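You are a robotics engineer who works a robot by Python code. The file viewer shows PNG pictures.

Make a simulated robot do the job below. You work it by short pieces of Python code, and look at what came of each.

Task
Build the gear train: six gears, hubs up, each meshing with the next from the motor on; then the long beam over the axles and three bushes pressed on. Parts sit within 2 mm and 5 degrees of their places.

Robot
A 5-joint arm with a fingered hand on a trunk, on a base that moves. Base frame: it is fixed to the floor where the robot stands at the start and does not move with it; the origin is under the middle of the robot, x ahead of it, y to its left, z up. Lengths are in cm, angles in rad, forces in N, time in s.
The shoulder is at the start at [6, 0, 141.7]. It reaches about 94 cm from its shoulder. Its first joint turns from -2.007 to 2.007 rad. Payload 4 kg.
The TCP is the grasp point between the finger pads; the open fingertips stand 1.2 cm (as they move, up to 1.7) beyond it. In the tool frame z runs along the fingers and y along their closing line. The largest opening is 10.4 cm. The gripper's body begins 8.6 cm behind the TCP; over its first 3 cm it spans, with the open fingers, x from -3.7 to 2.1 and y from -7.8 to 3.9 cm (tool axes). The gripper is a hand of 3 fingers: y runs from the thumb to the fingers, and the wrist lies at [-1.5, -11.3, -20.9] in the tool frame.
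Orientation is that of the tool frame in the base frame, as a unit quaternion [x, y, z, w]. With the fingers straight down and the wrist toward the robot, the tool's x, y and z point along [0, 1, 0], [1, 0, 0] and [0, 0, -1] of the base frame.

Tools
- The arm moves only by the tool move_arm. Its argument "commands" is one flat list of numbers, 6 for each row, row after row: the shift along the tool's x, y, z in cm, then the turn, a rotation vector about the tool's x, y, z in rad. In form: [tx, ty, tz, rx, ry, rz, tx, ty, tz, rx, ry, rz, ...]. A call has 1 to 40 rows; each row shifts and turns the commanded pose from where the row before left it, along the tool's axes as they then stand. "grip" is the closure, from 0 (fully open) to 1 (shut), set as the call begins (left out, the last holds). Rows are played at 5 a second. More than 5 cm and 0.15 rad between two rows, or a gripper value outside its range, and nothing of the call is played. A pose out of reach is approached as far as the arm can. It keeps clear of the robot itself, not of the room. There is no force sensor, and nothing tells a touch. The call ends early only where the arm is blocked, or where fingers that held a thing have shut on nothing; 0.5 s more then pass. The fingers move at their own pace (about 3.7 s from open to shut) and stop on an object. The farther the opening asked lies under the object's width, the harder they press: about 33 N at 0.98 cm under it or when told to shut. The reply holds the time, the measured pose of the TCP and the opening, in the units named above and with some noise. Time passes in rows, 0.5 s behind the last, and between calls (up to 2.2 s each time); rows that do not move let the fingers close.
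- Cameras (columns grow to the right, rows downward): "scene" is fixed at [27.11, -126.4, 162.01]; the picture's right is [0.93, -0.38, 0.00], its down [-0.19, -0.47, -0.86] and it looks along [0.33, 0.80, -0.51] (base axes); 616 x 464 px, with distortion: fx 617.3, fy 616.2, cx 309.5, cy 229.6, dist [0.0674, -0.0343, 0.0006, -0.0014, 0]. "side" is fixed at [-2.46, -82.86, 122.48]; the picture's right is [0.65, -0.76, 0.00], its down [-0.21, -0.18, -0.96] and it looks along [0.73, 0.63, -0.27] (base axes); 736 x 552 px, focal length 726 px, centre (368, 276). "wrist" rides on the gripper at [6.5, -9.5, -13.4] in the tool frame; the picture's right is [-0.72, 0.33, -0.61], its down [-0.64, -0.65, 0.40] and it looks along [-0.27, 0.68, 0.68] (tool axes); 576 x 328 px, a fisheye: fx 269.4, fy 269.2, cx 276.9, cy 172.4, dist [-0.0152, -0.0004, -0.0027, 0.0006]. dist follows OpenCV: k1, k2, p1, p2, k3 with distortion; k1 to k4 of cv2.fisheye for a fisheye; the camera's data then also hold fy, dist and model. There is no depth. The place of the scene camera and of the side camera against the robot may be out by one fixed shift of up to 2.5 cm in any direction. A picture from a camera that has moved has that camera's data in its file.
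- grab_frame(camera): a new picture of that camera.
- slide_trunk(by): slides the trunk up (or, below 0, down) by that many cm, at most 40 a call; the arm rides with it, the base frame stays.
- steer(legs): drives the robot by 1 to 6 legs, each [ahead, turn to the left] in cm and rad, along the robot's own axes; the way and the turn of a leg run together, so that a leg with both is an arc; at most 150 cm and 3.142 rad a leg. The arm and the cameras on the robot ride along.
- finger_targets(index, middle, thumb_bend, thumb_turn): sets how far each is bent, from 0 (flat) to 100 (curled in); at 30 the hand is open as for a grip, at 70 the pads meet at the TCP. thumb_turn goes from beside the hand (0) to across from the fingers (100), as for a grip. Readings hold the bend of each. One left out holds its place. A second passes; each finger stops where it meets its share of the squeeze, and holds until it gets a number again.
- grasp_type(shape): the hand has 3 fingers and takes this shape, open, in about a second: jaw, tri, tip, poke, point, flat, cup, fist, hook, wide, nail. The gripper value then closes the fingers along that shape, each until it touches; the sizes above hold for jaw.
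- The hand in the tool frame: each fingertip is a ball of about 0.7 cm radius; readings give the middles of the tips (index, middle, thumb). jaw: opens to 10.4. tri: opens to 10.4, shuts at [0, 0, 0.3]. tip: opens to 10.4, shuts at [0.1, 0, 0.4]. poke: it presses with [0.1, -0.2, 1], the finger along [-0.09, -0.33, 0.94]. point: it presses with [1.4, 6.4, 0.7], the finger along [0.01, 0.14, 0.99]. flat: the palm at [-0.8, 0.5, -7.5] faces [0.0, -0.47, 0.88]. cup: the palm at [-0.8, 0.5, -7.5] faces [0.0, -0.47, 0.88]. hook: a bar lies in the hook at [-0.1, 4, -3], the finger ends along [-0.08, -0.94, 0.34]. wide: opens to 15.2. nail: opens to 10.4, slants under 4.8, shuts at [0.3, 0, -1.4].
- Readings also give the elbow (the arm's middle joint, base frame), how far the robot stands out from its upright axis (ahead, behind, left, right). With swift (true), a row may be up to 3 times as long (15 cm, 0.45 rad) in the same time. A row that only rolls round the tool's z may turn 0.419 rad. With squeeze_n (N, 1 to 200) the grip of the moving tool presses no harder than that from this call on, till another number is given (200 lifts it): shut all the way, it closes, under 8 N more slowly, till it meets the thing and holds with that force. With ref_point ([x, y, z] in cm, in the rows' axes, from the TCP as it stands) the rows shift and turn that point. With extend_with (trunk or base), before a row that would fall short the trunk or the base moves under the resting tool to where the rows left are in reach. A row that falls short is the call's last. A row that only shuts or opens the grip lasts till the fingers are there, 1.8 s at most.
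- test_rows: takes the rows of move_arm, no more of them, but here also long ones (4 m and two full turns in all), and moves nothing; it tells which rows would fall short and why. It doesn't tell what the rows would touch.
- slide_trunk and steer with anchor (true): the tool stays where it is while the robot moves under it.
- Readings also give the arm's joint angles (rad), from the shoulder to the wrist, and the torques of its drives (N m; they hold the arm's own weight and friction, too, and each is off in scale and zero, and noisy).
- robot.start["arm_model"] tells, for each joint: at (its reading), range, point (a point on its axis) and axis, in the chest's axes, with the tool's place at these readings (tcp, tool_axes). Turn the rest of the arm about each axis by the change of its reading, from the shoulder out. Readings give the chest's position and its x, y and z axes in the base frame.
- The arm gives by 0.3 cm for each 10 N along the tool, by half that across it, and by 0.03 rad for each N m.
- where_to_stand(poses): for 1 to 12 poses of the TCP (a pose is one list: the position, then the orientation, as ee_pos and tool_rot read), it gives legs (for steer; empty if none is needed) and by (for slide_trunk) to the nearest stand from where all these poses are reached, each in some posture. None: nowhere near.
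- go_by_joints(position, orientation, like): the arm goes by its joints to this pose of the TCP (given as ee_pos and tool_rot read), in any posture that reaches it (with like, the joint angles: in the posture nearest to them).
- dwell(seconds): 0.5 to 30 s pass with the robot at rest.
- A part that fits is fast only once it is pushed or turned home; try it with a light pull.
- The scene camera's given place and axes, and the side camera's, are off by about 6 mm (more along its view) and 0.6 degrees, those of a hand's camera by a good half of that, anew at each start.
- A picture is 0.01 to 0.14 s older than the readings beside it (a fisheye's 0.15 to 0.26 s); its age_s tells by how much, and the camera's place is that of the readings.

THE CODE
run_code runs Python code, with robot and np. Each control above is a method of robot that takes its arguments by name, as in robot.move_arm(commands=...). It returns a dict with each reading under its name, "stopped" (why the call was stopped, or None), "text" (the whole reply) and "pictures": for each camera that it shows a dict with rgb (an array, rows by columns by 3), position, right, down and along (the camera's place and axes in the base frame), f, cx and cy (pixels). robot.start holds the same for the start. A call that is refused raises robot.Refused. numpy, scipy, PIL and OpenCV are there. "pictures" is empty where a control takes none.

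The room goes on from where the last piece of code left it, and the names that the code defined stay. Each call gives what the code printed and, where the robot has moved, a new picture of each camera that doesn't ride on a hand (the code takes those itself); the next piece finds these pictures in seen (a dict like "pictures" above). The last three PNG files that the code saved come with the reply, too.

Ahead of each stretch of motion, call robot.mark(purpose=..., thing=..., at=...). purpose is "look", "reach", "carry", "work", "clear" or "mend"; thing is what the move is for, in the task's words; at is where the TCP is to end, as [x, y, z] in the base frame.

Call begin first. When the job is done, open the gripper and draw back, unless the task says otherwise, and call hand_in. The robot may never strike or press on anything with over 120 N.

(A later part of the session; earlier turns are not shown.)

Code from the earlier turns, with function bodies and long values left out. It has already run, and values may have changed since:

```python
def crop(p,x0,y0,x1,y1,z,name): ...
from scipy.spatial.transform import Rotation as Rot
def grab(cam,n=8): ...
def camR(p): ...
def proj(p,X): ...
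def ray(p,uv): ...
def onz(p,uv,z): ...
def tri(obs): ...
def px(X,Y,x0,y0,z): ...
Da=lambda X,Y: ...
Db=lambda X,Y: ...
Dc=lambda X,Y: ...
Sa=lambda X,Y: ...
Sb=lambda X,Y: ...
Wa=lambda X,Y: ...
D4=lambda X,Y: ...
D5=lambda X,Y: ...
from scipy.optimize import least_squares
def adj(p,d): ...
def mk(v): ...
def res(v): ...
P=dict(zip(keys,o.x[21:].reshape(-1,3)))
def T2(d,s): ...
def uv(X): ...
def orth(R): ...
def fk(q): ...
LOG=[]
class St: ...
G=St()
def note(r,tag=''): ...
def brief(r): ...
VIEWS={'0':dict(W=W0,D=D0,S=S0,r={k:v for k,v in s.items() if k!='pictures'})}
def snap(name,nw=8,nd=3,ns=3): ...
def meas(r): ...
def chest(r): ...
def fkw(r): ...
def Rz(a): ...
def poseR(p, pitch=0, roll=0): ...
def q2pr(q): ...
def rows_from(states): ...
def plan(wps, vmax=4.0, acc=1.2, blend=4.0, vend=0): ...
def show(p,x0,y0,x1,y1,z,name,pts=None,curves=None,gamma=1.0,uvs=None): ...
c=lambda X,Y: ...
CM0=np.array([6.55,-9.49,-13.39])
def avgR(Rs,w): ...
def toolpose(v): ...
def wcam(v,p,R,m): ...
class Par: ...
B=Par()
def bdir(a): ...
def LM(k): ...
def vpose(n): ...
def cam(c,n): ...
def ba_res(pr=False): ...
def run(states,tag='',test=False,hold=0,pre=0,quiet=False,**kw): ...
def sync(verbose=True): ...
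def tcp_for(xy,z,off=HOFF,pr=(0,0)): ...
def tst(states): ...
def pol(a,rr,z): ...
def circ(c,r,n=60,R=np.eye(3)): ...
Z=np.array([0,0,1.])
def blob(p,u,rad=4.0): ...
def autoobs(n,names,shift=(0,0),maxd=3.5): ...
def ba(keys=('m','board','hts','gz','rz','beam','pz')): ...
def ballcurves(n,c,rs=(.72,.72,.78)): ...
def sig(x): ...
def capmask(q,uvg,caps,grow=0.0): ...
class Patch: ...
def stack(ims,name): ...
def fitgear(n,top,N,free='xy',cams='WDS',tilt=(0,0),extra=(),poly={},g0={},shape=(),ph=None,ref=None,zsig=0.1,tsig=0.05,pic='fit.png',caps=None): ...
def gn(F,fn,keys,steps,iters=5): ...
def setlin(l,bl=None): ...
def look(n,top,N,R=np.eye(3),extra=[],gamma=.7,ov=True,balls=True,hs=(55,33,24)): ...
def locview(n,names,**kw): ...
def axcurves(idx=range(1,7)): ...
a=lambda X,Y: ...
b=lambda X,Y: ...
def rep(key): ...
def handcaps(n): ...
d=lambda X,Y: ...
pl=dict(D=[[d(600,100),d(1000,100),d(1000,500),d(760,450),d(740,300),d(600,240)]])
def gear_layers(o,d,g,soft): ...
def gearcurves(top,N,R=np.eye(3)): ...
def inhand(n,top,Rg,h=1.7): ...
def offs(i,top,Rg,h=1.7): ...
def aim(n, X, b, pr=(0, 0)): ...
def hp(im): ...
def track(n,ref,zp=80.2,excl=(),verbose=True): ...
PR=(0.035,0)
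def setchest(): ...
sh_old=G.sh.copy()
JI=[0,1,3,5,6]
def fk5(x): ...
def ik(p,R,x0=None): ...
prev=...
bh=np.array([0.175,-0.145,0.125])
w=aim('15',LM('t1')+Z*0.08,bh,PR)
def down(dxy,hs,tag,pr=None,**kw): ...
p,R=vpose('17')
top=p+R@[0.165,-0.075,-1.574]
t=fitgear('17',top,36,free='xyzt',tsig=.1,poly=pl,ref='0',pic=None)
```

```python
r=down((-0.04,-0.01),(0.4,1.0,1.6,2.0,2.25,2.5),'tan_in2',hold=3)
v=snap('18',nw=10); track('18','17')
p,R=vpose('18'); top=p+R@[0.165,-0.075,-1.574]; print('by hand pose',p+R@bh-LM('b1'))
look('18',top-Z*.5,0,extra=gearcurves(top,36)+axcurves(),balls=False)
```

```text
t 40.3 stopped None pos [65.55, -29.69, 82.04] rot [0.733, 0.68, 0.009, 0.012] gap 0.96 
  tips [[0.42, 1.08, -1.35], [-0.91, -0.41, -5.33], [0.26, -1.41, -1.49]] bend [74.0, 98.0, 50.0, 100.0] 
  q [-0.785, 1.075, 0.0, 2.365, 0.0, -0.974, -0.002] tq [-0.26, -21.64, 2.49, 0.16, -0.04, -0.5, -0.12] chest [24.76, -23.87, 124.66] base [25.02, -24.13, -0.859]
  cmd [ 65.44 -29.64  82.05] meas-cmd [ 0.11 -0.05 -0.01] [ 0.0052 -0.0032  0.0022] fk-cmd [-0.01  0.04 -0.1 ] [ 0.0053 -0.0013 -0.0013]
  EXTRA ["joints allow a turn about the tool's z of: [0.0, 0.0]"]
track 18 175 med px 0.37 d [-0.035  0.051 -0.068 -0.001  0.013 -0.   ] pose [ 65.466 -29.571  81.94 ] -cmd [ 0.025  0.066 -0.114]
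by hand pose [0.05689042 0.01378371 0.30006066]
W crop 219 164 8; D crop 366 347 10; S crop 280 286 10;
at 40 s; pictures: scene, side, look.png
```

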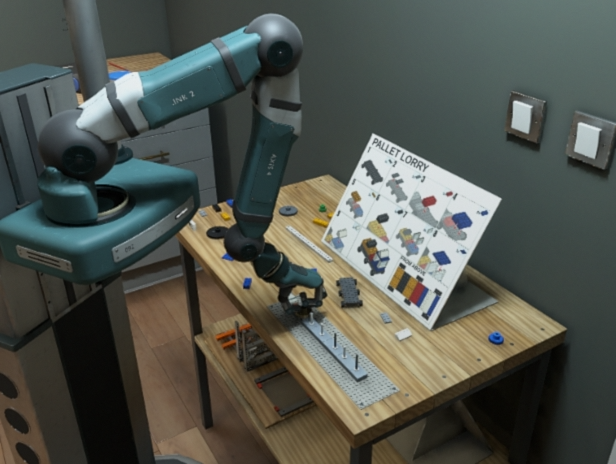

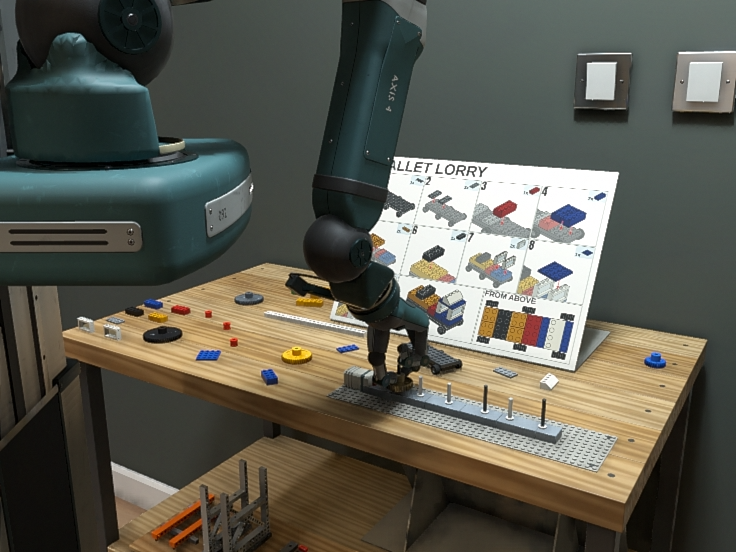

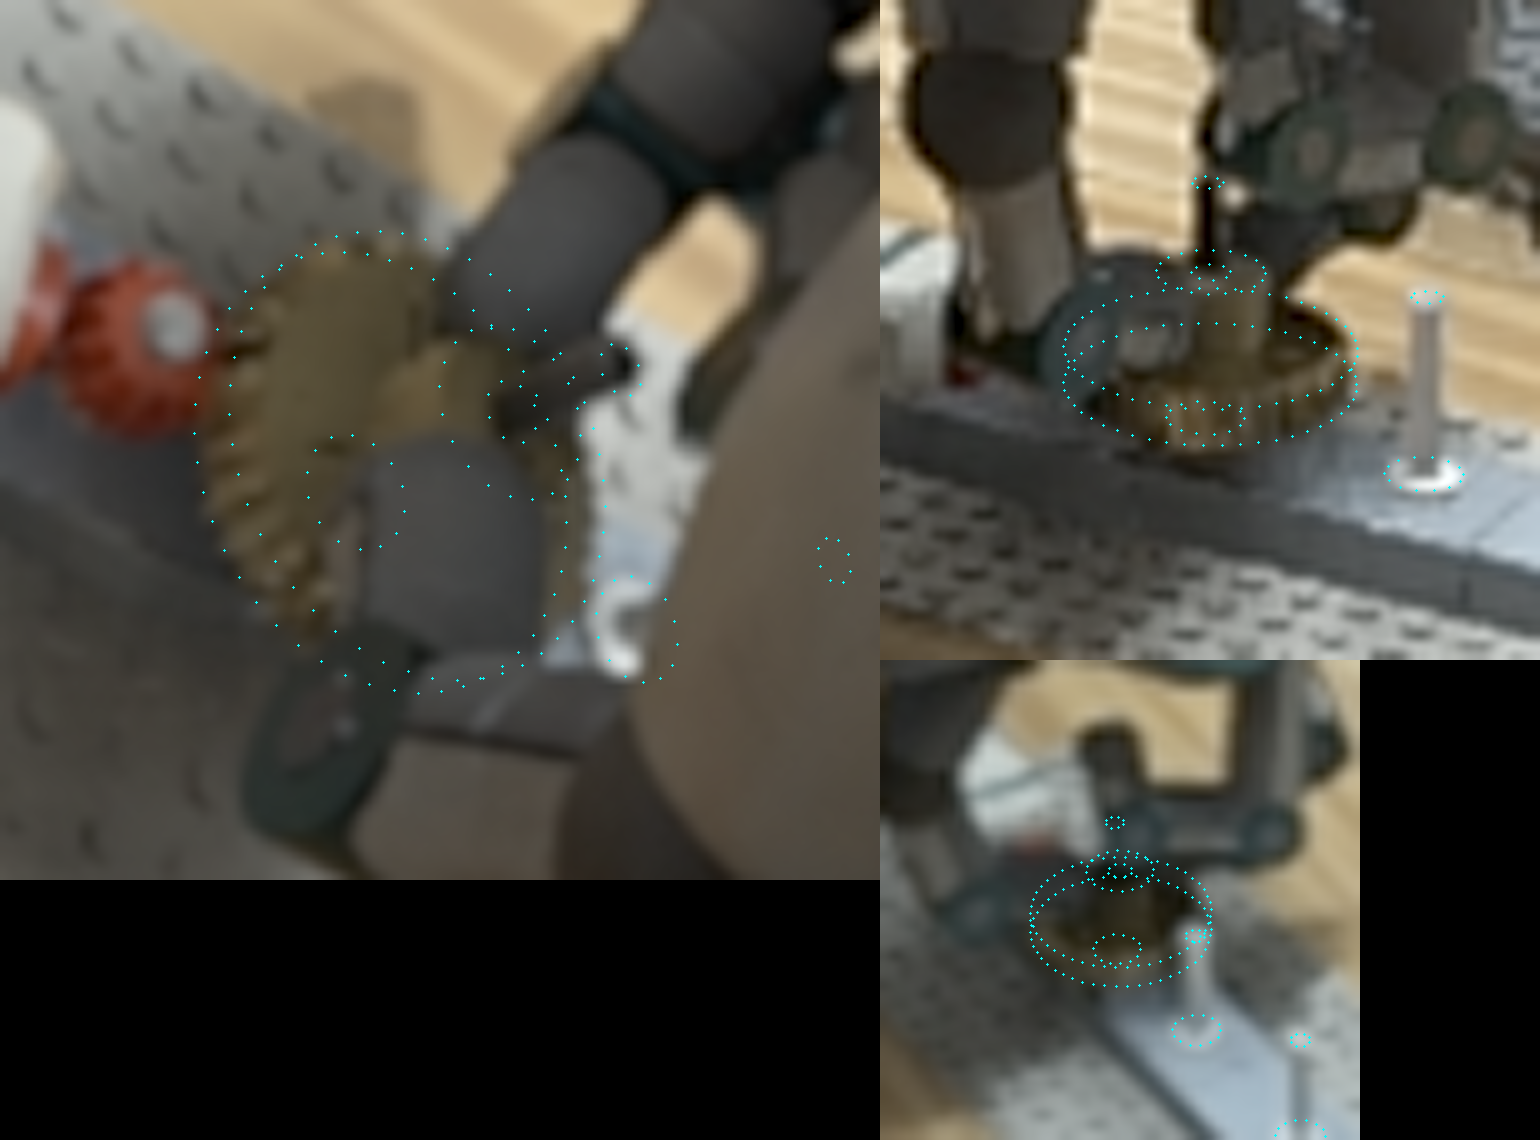

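```python
r=down((-0.02,0),(0.2,0.4),'tan_seat',hold=1)
robot.mark(purpose='clear',thing='tan gear (first gear)',at=(G.p+[0,0,4]).tolist())
r=run([np.r_[G.p,G.pr]],'tan_open',grip=0.72,squeeze_n=200,hold=1)
v=snap('19')
look('19',LM('b1')+Z*1.2,0,extra=gearcurves(LM('b1')+Z*1.7,36)+axcurves(),balls=True)
tb,_,_=fitgear('0',LM('blu'),28,cams='DS',free='xyz',caps=[],pic=None); print(LM('blu'))
for n_,d_,s_ in [('sgBR',(574.5,371),(430.5,329.5)),('sgTR',(619,172),(501,198)),('sgTL',(376,155),(372.5,133.5))]:
    P[n_]=tri([(cam('D','0'),np.array(d_,float)),(cam('S','0'),np.array(s_,float))])[0]; print(n_,P[n_].round(1),uv(P[n_]).round(1))
SN=np.cross(P['sgTR']-P['sgBR'],P['sgTL']-P['sgTR']); SN/=np.linalg.norm(SN); print(SN)
PR=(0.04,0); NOFF=np.array([0.26,-0.07,-1.55])
def tcp3(X,off,pr):
    q=np.array(X,float)
    for i in range(4): q=X-poseR(q,*pr)@off
    return np.r_[q,pr]
g=tcp3(tb,NOFF,PR); c=g[:3]+poseR(g[:3],*PR)@CM0; print(g,'camera to sign',(c-P['sgBR'])@SN,uv(c))
q=cam('D','14'); show(q,270,220,340,290,10,'a.png',pts={'c':cam('W','14')['position']},gamma=.6)
```

```text
t 41.0 stopped None pos [65.33, -29.65, 81.61] rot [0.733, 0.68, 0.009, 0.012] gap 0.97 
  tips [[0.42, 1.08, -1.35], [-0.91, -0.41, -5.33], [0.26, -1.41, -1.49]] bend [74.0, 98.0, 50.0, 100.0] 
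  q [-0.784, 1.087, 0.0, 2.358, 0.0, -0.981, -0.003] tq [-0.15, -20.02, 2.54, 0.97, -0.04, -0.09, -0.14] chest [24.78, -23.87, 124.66] base [25.02, -24.14, -0.859]
  cmd [ 65.42 -29.64  81.65] meas-cmd [-0.09 -0.01 -0.04] [ 0.0052 -0.0032  0.0021] fk-cmd [ 0.04  0.01 -0.03] [ 0.0035 -0.0019 -0.0013]
  EXTRA ["joints allow a turn about the tool's z of: [0.0, 0.0]"]
t 42.4 stopped None pos [65.29, -29.63, 81.59] rot [0.733, 0.68, 0.009, 0.012] gap 2.97 
  tips [[0.22, 2.17, -1.45], [-0.97, -0.48, -4.77], [0.29, -2.31, -1.37]] bend [71.0, 93.0, 50.0, 100.0] 
  q [-0.785, 1.089, 0.0, 2.358, 0.0, -0.981, -0.002] tq [-0.21, -21.23, 2.57, 0.22, -0.02, -0.53, -0.11] chest [24.77, -23.87, 124.66] base [25.02, -24.13, -0.859]
  cmd [ 65.42 -29.64  81.65] meas-cmd [-0.13  0.01 -0.06] [ 0.0052 -0.0032  0.0021] fk-cmd [-0.05  0.05 -0.1 ] [ 0.0054 -0.0013 -0.0014]
  EXTRA ["joints allow a turn about the tool's z of: [0.0, 0.0]"]
W crop 219 163 8; D crop 365 350 10; S crop 279 287 10; 
fit {'xy': ([98.283, -50.386], [0.027, 0.016]), 'z': ([81.645], [0.013]), 'ph': ([1.466], [0.355])} {'D': np.float64(10.8), 'S': np.float64(5.7)}
[ 98.2146169  -50.42313299  81.72632148]
sgBR [ 87.9 -43.   80.3] [ 80.3 -55.9  80.3]
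sgTR [102.4 -40.9 106.6] [ 95.  -56.1 106.6]
sgTL [ 96.1   0.5 106.6] [ 95.1 -14.2 106.6]
[-0.86222982 -0.13165328  0.48910853]
[ 98.32417862 -50.67457428  80.09898008   0.04         0.        ] camera to sign 3.3680731861356588 [ 83.58552192 -54.6662623   93.09877072]
at 42 s; pictures: scene, side, look.png, a.png
```

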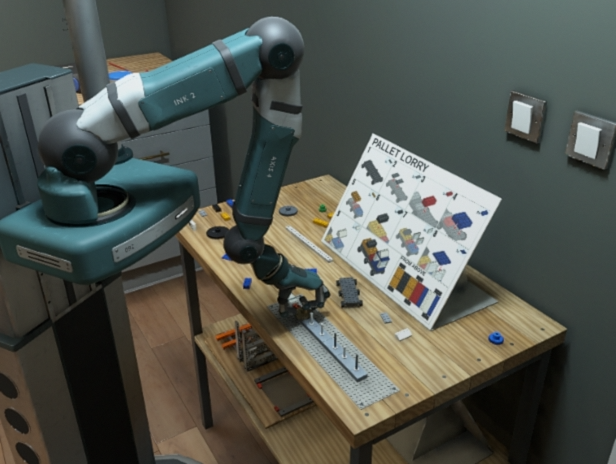

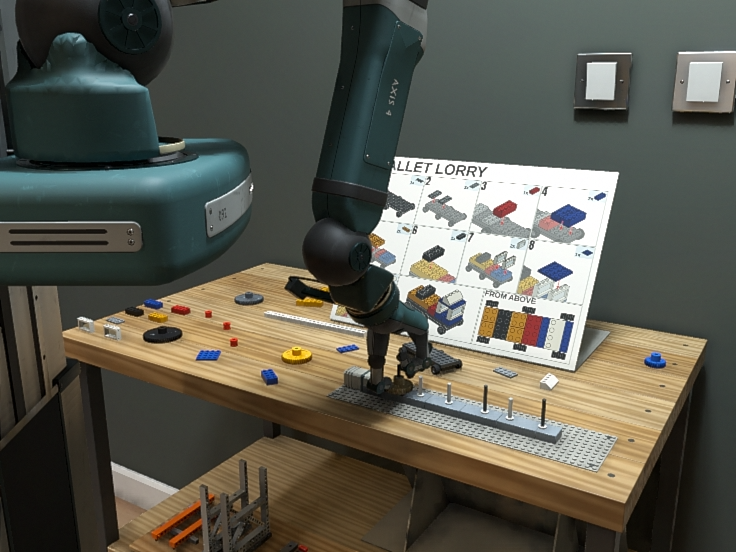

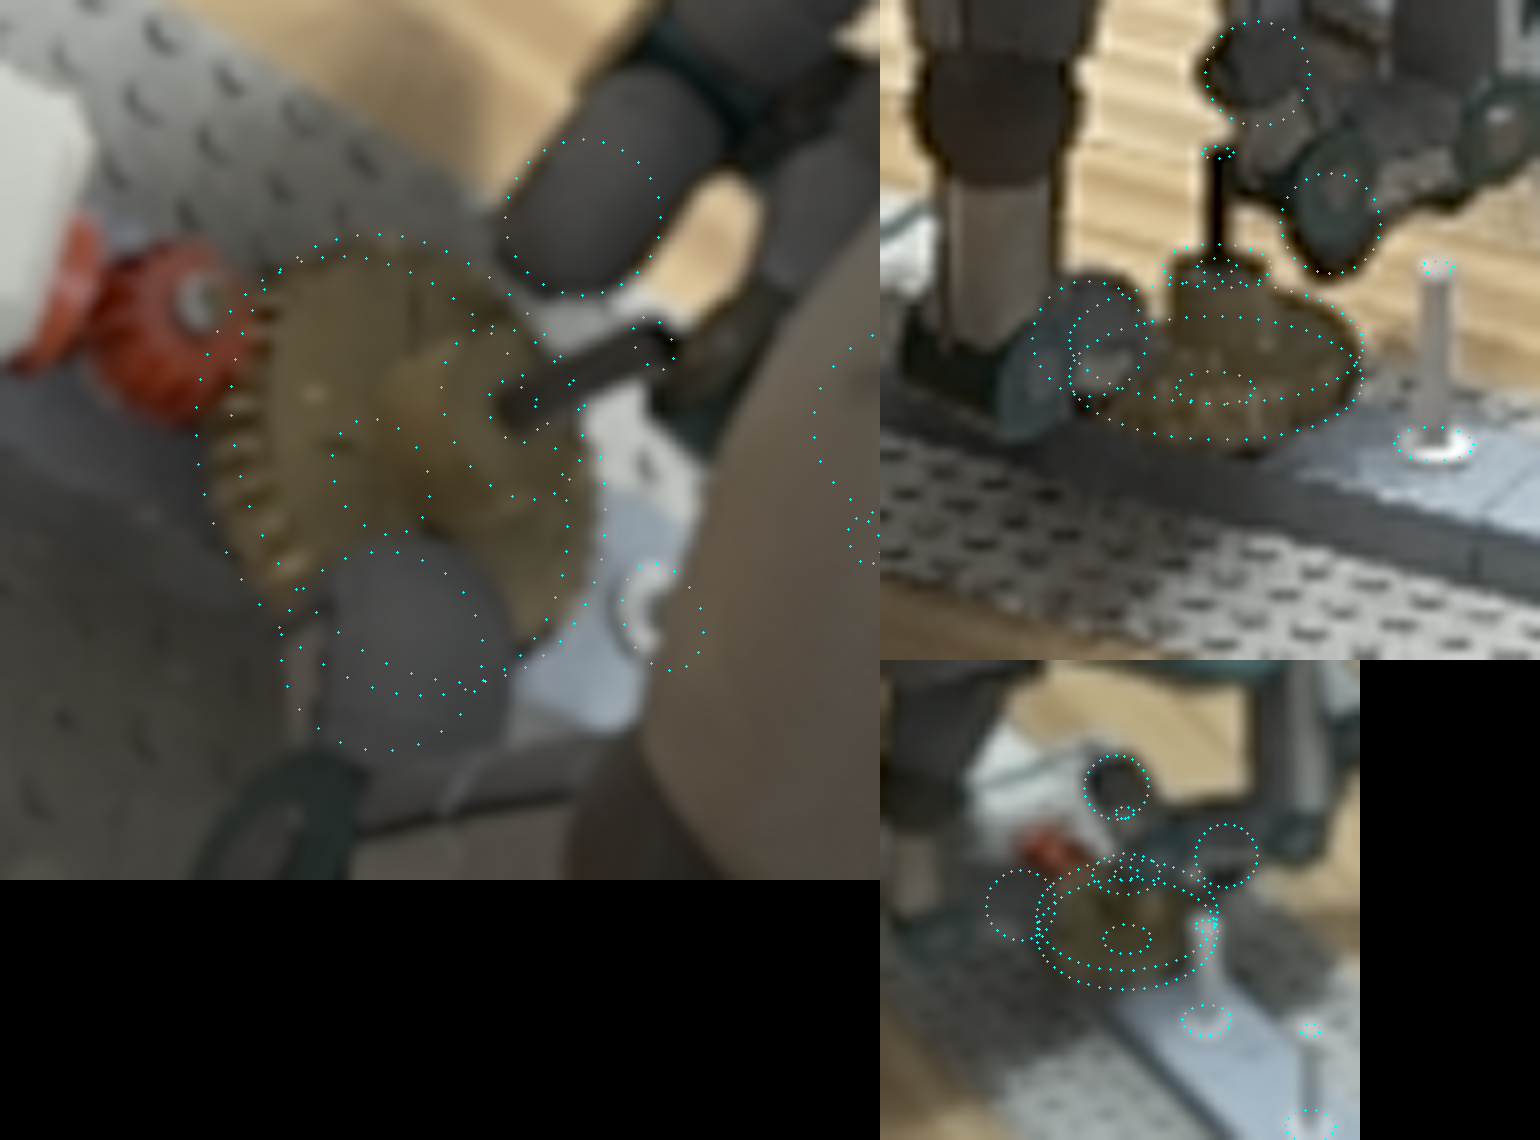

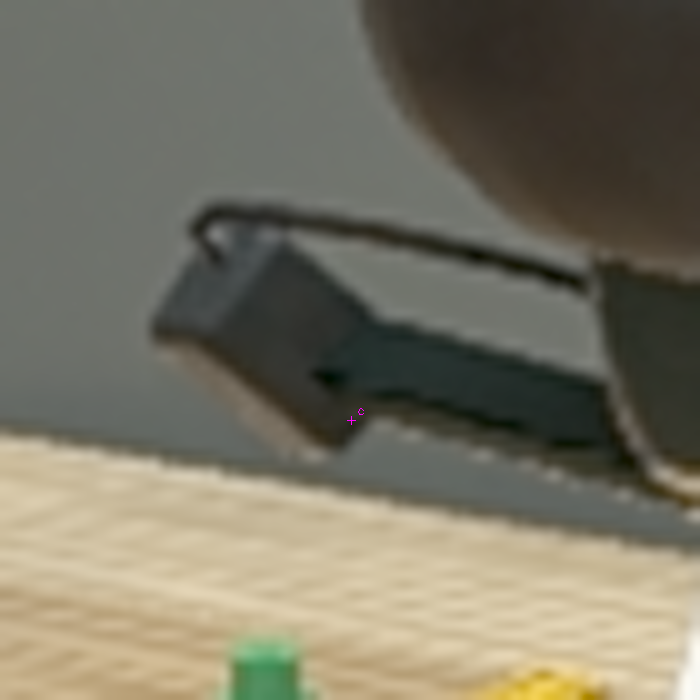

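```python
g=tcp3(LM('blu'),NOFF,PR)
robot.mark(purpose='reach',thing='blue gear (second gear)',at=g[:3].tolist())
st=plan([np.r_[G.p[:2],87.0,PR],[81,-47,87,*PR],np.r_[g[:2],85,PR],g+[0,0,1.8,0,0]],blend=3,acc=1.0,vmax=4)
cs=np.array([s_[:3]+poseR(s_[:3],*s_[3:])@CM0 for s_ in st]); print('min cam clearance',((cs-P['sgBR'])@SN).min()); print(np.array([uv(s_[:3]) for s_ in st]).round(1))
r=run(st,'blu_hover',grip=0.70,hold=3)
v=snap('20',nw=10)
look('20',LM('blu'),28)
show(cam('W','20'),0,0,576,328,2,'w.png')
```

```text
min cam clearance 4.345557771486188
[[ 60.1 -39.3  82.2]
 [ 60.1 -39.3  83.8]
 [ 60.4 -39.8  86.2]
 [ 62.2 -42.6  87. ]
 [ 64.4 -45.8  87. ]
 [ 66.5 -49.1  87. ]
 [ 68.6 -52.4  87. ]
 [ 70.8 -55.6  87. ]
 [ 73.3 -58.6  86.9]
 [ 76.7 -60.3  86.5]
 [ 80.3 -61.7  86.1]
 [ 83.9 -63.1  85.7]
 [ 87.2 -64.3  85.2]
 [ 89.2 -65.1  84.1]
 [ 89.3 -65.1  82.6]
 [ 89.3 -65.1  82. ]]
t 46.3 stopped None pos [98.2, -50.79, 81.88] rot [0.814, 0.58, 0.012, 0.015] gap 3.12 
  tips [[0.17, 2.26, -1.45], [-0.9, -0.38, -4.68], [0.29, -2.31, -1.37]] bend [70.0, 93.0, 50.0, 100.0] 
  q [-0.525, 1.421, 0.0, 0.981, 0.0, 0.054, 0.003] tq [-0.26, -33.14, 2.45, -7.06, -0.06, -0.59, -0.09] chest [24.77, -23.88, 124.66] base [25.02, -24.13, -0.859]
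  cmd [ 98.26 -50.71  81.98] meas-cmd [-0.06 -0.08 -0.1 ] [0.0016 0.002  0.0024] fk-cmd [-0.13 -0.11 -0.08] [0.0004 0.0016 0.005 ]
  EXTRA ["joints allow a turn about the tool's z of: [0.0, 0.0]"]
W crop 205 167 8; D crop 623 323 10; S crop 472 311 10;
at 46 s; pictures: scene, side, look.png, w.png
```

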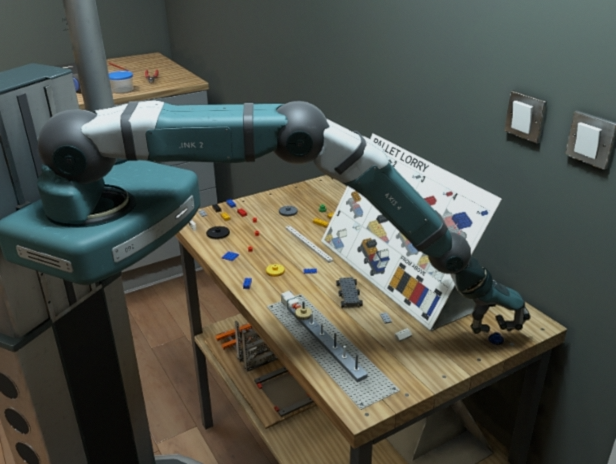

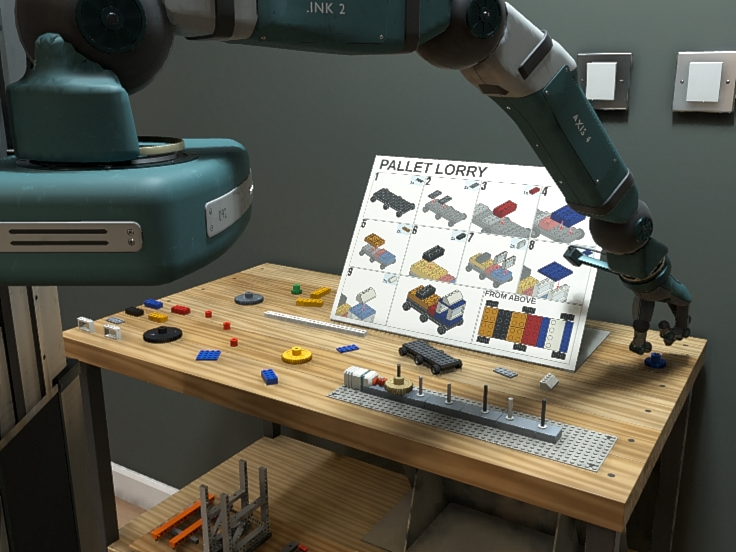

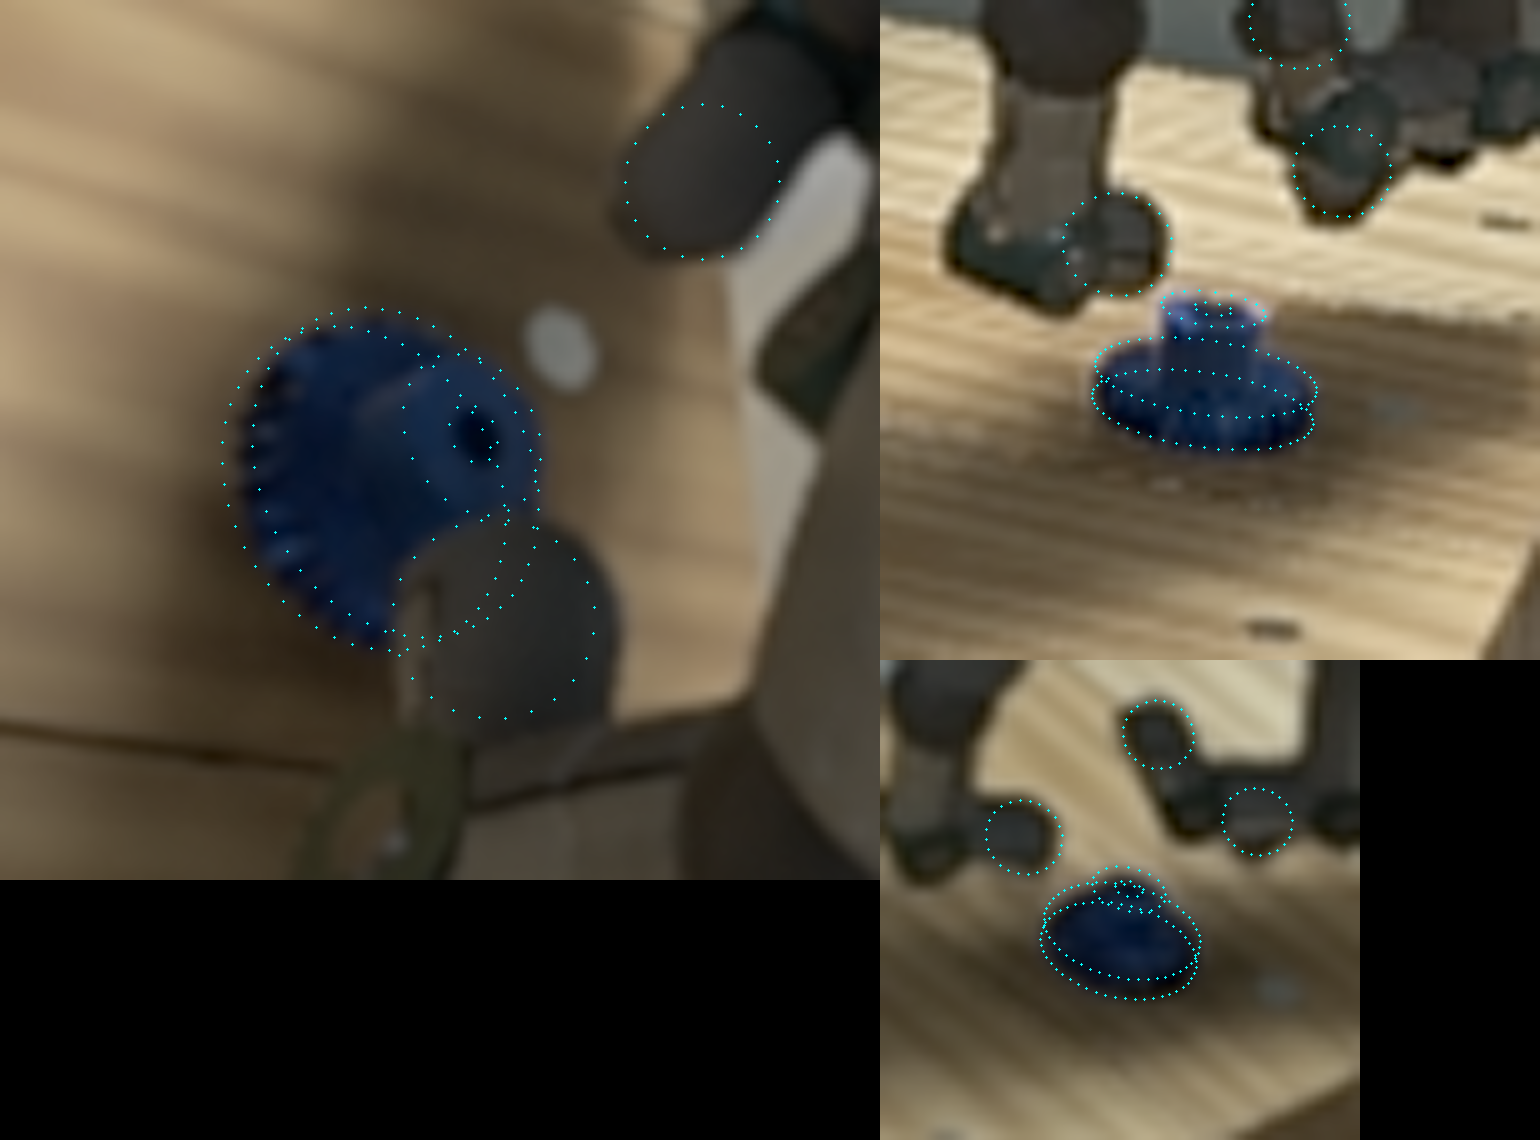

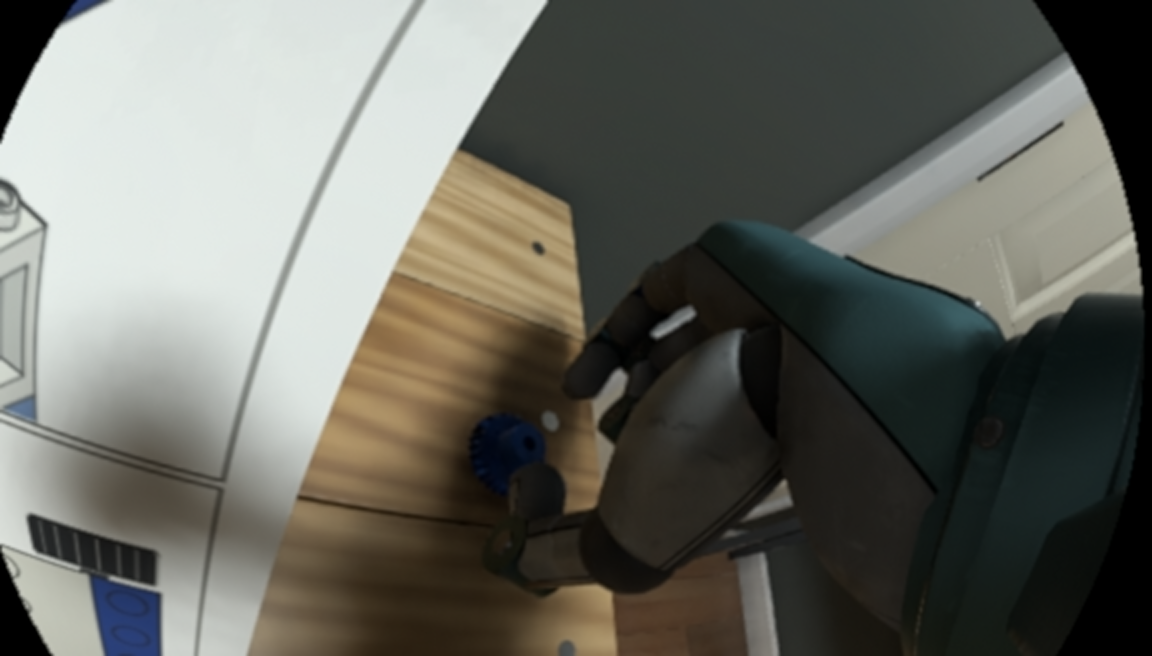

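```python
tb=fitgear('20',LM('blu'),28,free='xyz',ref=None)[0]; inhand('20',tb,np.eye(3))
tw=fitgear('20',tb,28,free='xy',cams='W',pic=None)[0]; print(tw-tb)
w=aim('20',tw,NOFF,PR); w[2]=tb[2]-1.55+0.17; print(w)
st=plan([w],acc=0.5,vmax=0.8)
r=run(st,'blu_down',grip=0.79,hold=3)
v=snap('21')
t=fitgear('21',tb,28,free='xyz',pic=None); inhand('21',*t[:2])
t=fitgear('21',tb,28,free='xy',cams='W',pic=None); inhand('21',*t[:2])
look('21',t[0],28)
```

```text
fit {'xy': ([98.195, -50.473], [0.014, 0.009]), 'z': ([81.68], [0.009]), 'ph': ([2.062], [0.347])} {'W': 2.0, 'D': np.float64(5.0), 'S': 2.0}
in hand: top [ 0.298 -0.061  0.24 ] axis [ 0.003  0.04  -0.999] bottom [ 0.294 -0.129  1.939]
fit {'xy': ([98.218, -50.496], [0.016, 0.014]), 'ph': ([2.302], [0.465])} {'W': 2.0}
[ 0.02345885 -0.02255598  0.        ]
[ 98.36818439 -50.72021824  80.29978091   0.04         0.        ]
t 47.8 stopped None pos [98.4, -50.85, 80.26] rot [0.814, 0.58, 0.012, 0.015] gap 2.07 
  tips [[0.25, 1.85, -1.4], [-0.9, -0.38, -4.68], [0.11, -1.83, -1.57]] bend [72.0, 93.0, 50.0, 100.0] 
  q [-0.527, 1.471, 0.0, 0.925, 0.0, 0.058, 0.003] tq [-0.33, -33.23, 2.51, -7.22, -0.03, -0.54, -0.13] chest [24.77, -23.87, 124.66] base [25.02, -24.14, -0.859]
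  cmd [ 98.37 -50.72  80.3 ] meas-cmd [ 0.03 -0.13 -0.04] [0.0016 0.002  0.0028] fk-cmd [-0.   -0.03  0.08] [-0.0016  0.0017  0.0034]
  EXTRA ["joints allow a turn about the tool's z of: [0.0, 0.0]"]
fit {'xy': ([98.354, -50.53], [0.02, 0.014]), 'z': ([81.704], [0.015]), 'ph': ([2.066], [0.43])} {'W': 2.0, 'D': np.float64(4.0), 'S': 2.0}
in hand: top [ 0.25  -0.055 -1.382] axis [ 0.002  0.041 -0.999] bottom [ 0.247 -0.125  0.317]
fit {'xy': ([98.396, -50.559], [0.021, 0.017]), 'ph': ([2.727], [0.528])} {'W': 2.0}
in hand: top [ 0.237 -0.007 -1.356] axis [ 0.002  0.041 -0.999] bottom [ 0.234 -0.077  0.343]
W crop 221 162 8; D crop 624 323 10; S crop 473 311 10;
at 48 s; pictures: scene, side, fit.png, look.png
```

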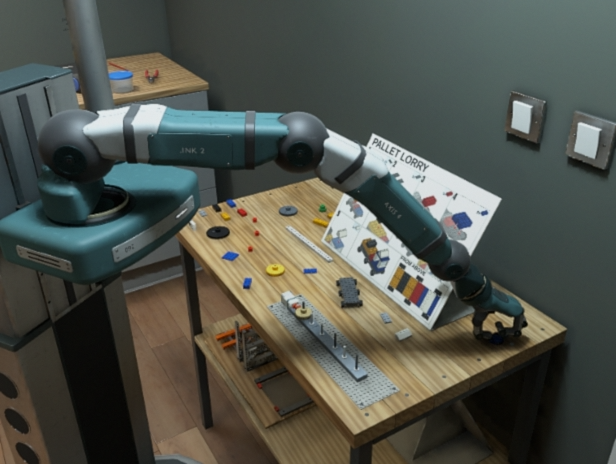

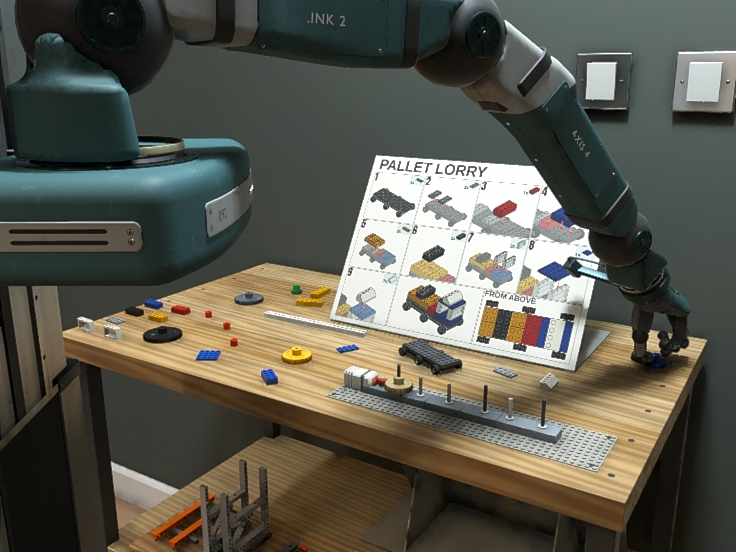

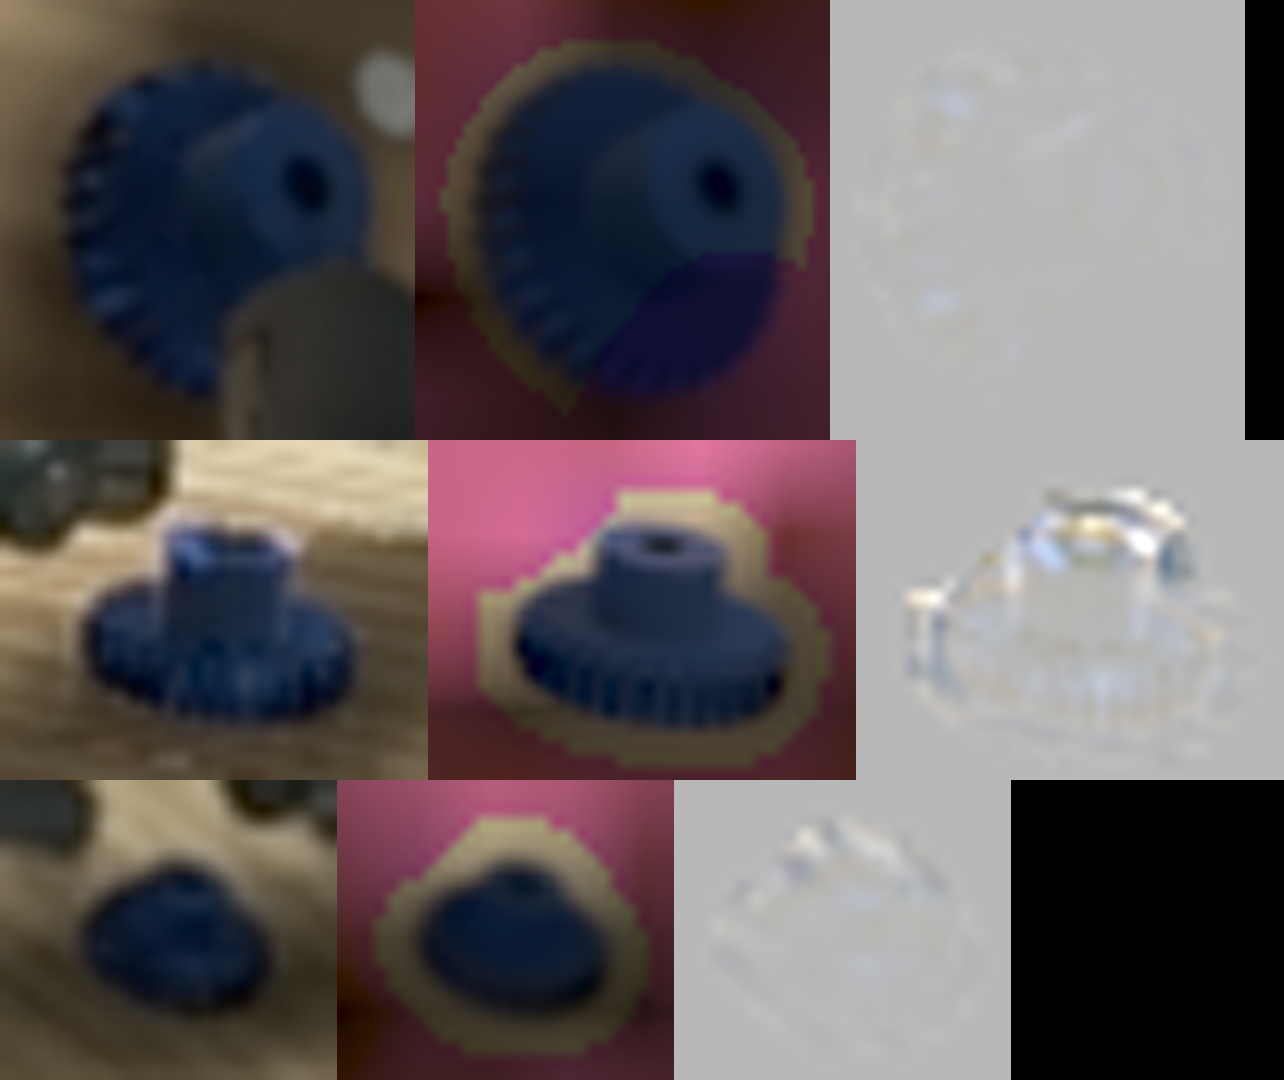

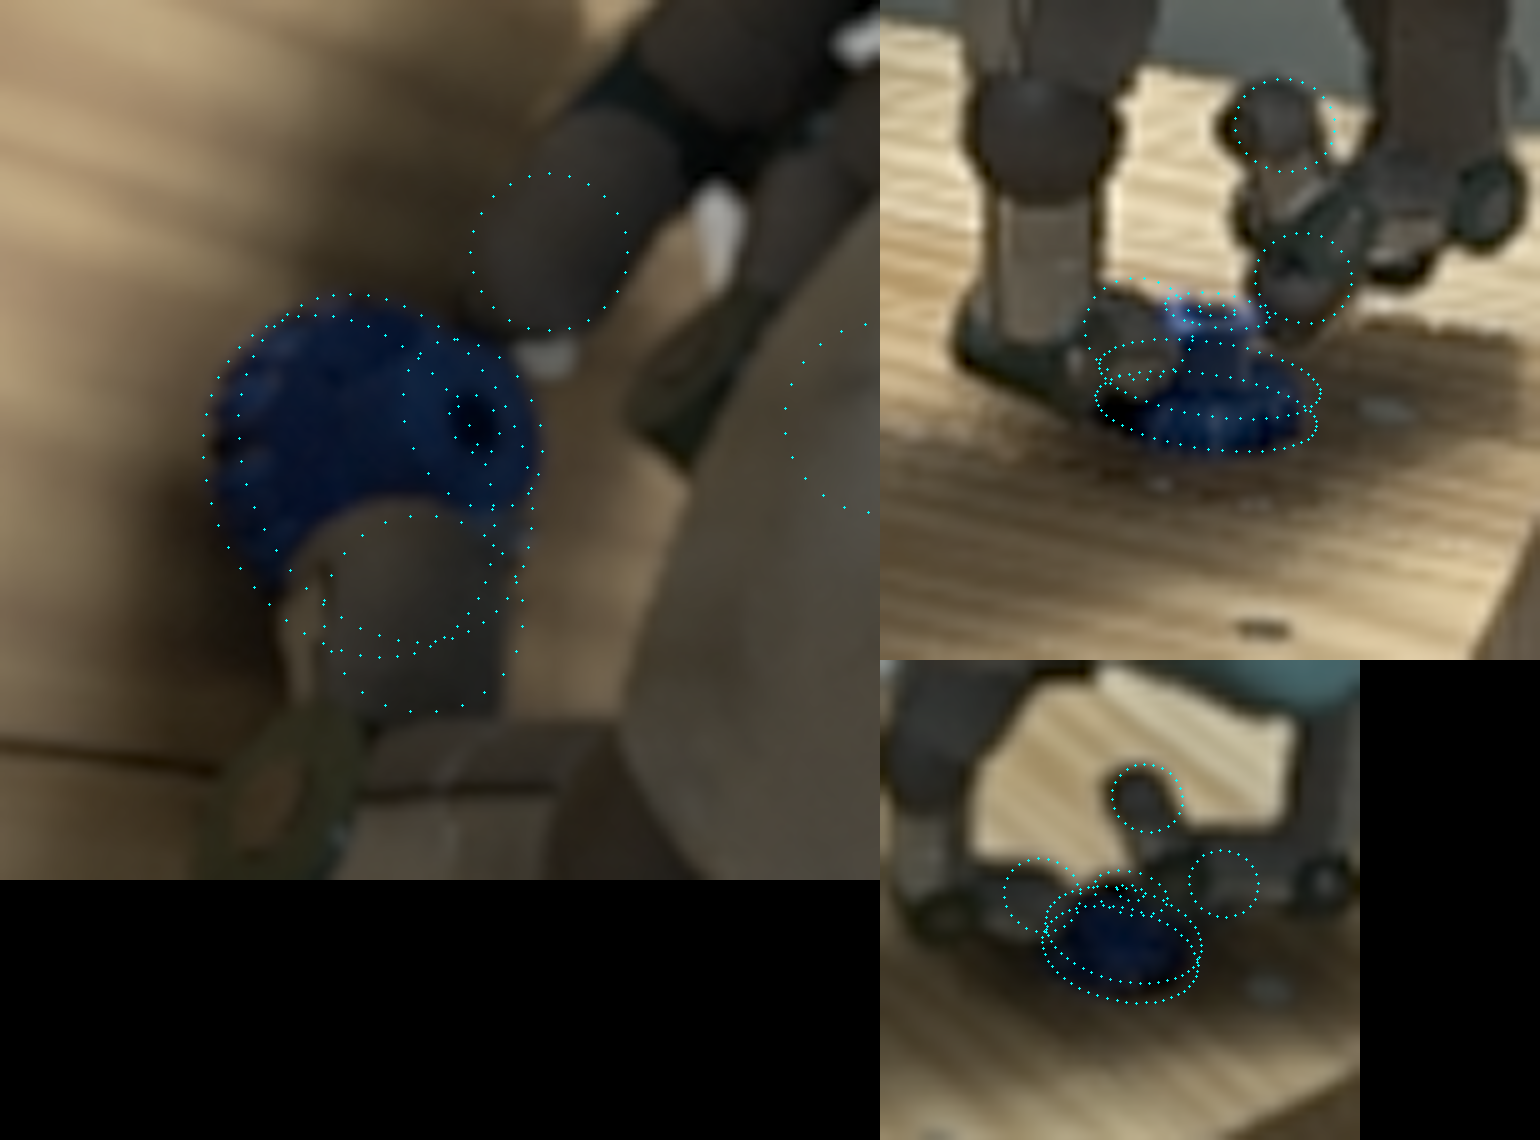

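```python
r=down((0,0),(0.1,0.24),'blu_close',grip=1.0,squeeze_n=6,hold=7)
v=snap('22',nw=6,nd=1,ns=1)
tips=np.array(r['fingertips'])
assert 2.3<tips[0,1]-tips[2,1]<2.8
robot.mark(purpose='carry',thing='blue gear (second gear)',at=(LM('b2')+[0,0,0.1]).tolist())
r=down((0,0),(-0.4,-1.0,-1.5),'blu_lift',hold=1)
v=snap('23')
p,R=vpose('23'); top=p+R@[0.2,-0.07,-1.55]
t=fitgear('23',top,28,free='xyzt',tsig=.1,pic=None); inhand('23',*t[:2])
look('23',t[0],28,t[1])
```

```text
t 49.7 stopped None pos [98.35, -50.74, 80.22] rot [0.814, 0.58, 0.012, 0.015] gap 1.07 
  tips [[0.44, 1.14, -1.4], [-0.76, -0.42, -5.35], [0.23, -1.45, -1.58]] bend [74.0, 98.0, 50.0, 100.0] 
  q [-0.527, 1.482, 0.0, 0.915, 0.0, 0.059, 0.003] tq [-0.31, -30.52, 2.48, -6.34, -0.03, -0.23, -0.14] chest [24.75, -23.87, 124.66] base [25.02, -24.13, -0.859]
  cmd [ 98.37 -50.72  80.06] meas-cmd [-0.02 -0.02  0.16] [0.0016 0.002  0.0028] fk-cmd [-0.08 -0.   -0.09] [0.0001 0.0016 0.0034]
  EXTRA ["joints allow a turn about the tool's z of: [0.0, 0.0]"]
t 50.7 stopped None pos [98.3, -50.82, 81.45] rot [0.814, 0.58, 0.012, 0.015] gap 0.98 
  tips [[0.34, 1.11, -1.45], [-0.76, -0.42, -5.35], [0.13, -1.35, -1.57]] bend [74.0, 97.0, 50.0, 100.0] 
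  q [-0.527, 1.435, 0.0, 0.965, 0.0, 0.056, 0.003] tq [0.04, -32.0, 2.47, -7.63, -0.07, -0.46, -0.15] chest [24.76, -23.87, 124.66] base [25.02, -24.13, -0.859]
  cmd [ 98.37 -50.72  81.56] meas-cmd [-0.07 -0.1  -0.11] [0.0016 0.002  0.0028] fk-cmd [-0.15  0.01 -0.07] [0.0002 0.0016 0.0034]
  EXTRA ["joints allow a turn about the tool's z of: [0.0, 0.0]"]
fit {'xy': ([98.266, -50.407], [0.023, 0.014]), 'z': ([83.031], [0.017]), 't': ([0.052, 0.011], [0.016, 0.014]), 'ph': ([1.235], [0.441])} {'W': 2.0, 'D': np.float64(7.3), 'S': 2.0}
in hand: top [ 0.349 -0.012 -1.519] axis [-0.043  0.068 -0.997] bottom [ 0.422 -0.127  0.175]
W crop 221 160 8; D crop 624 314 10; S crop 473 306 10;
at 51 s; pictures: scene, side, look.png
```

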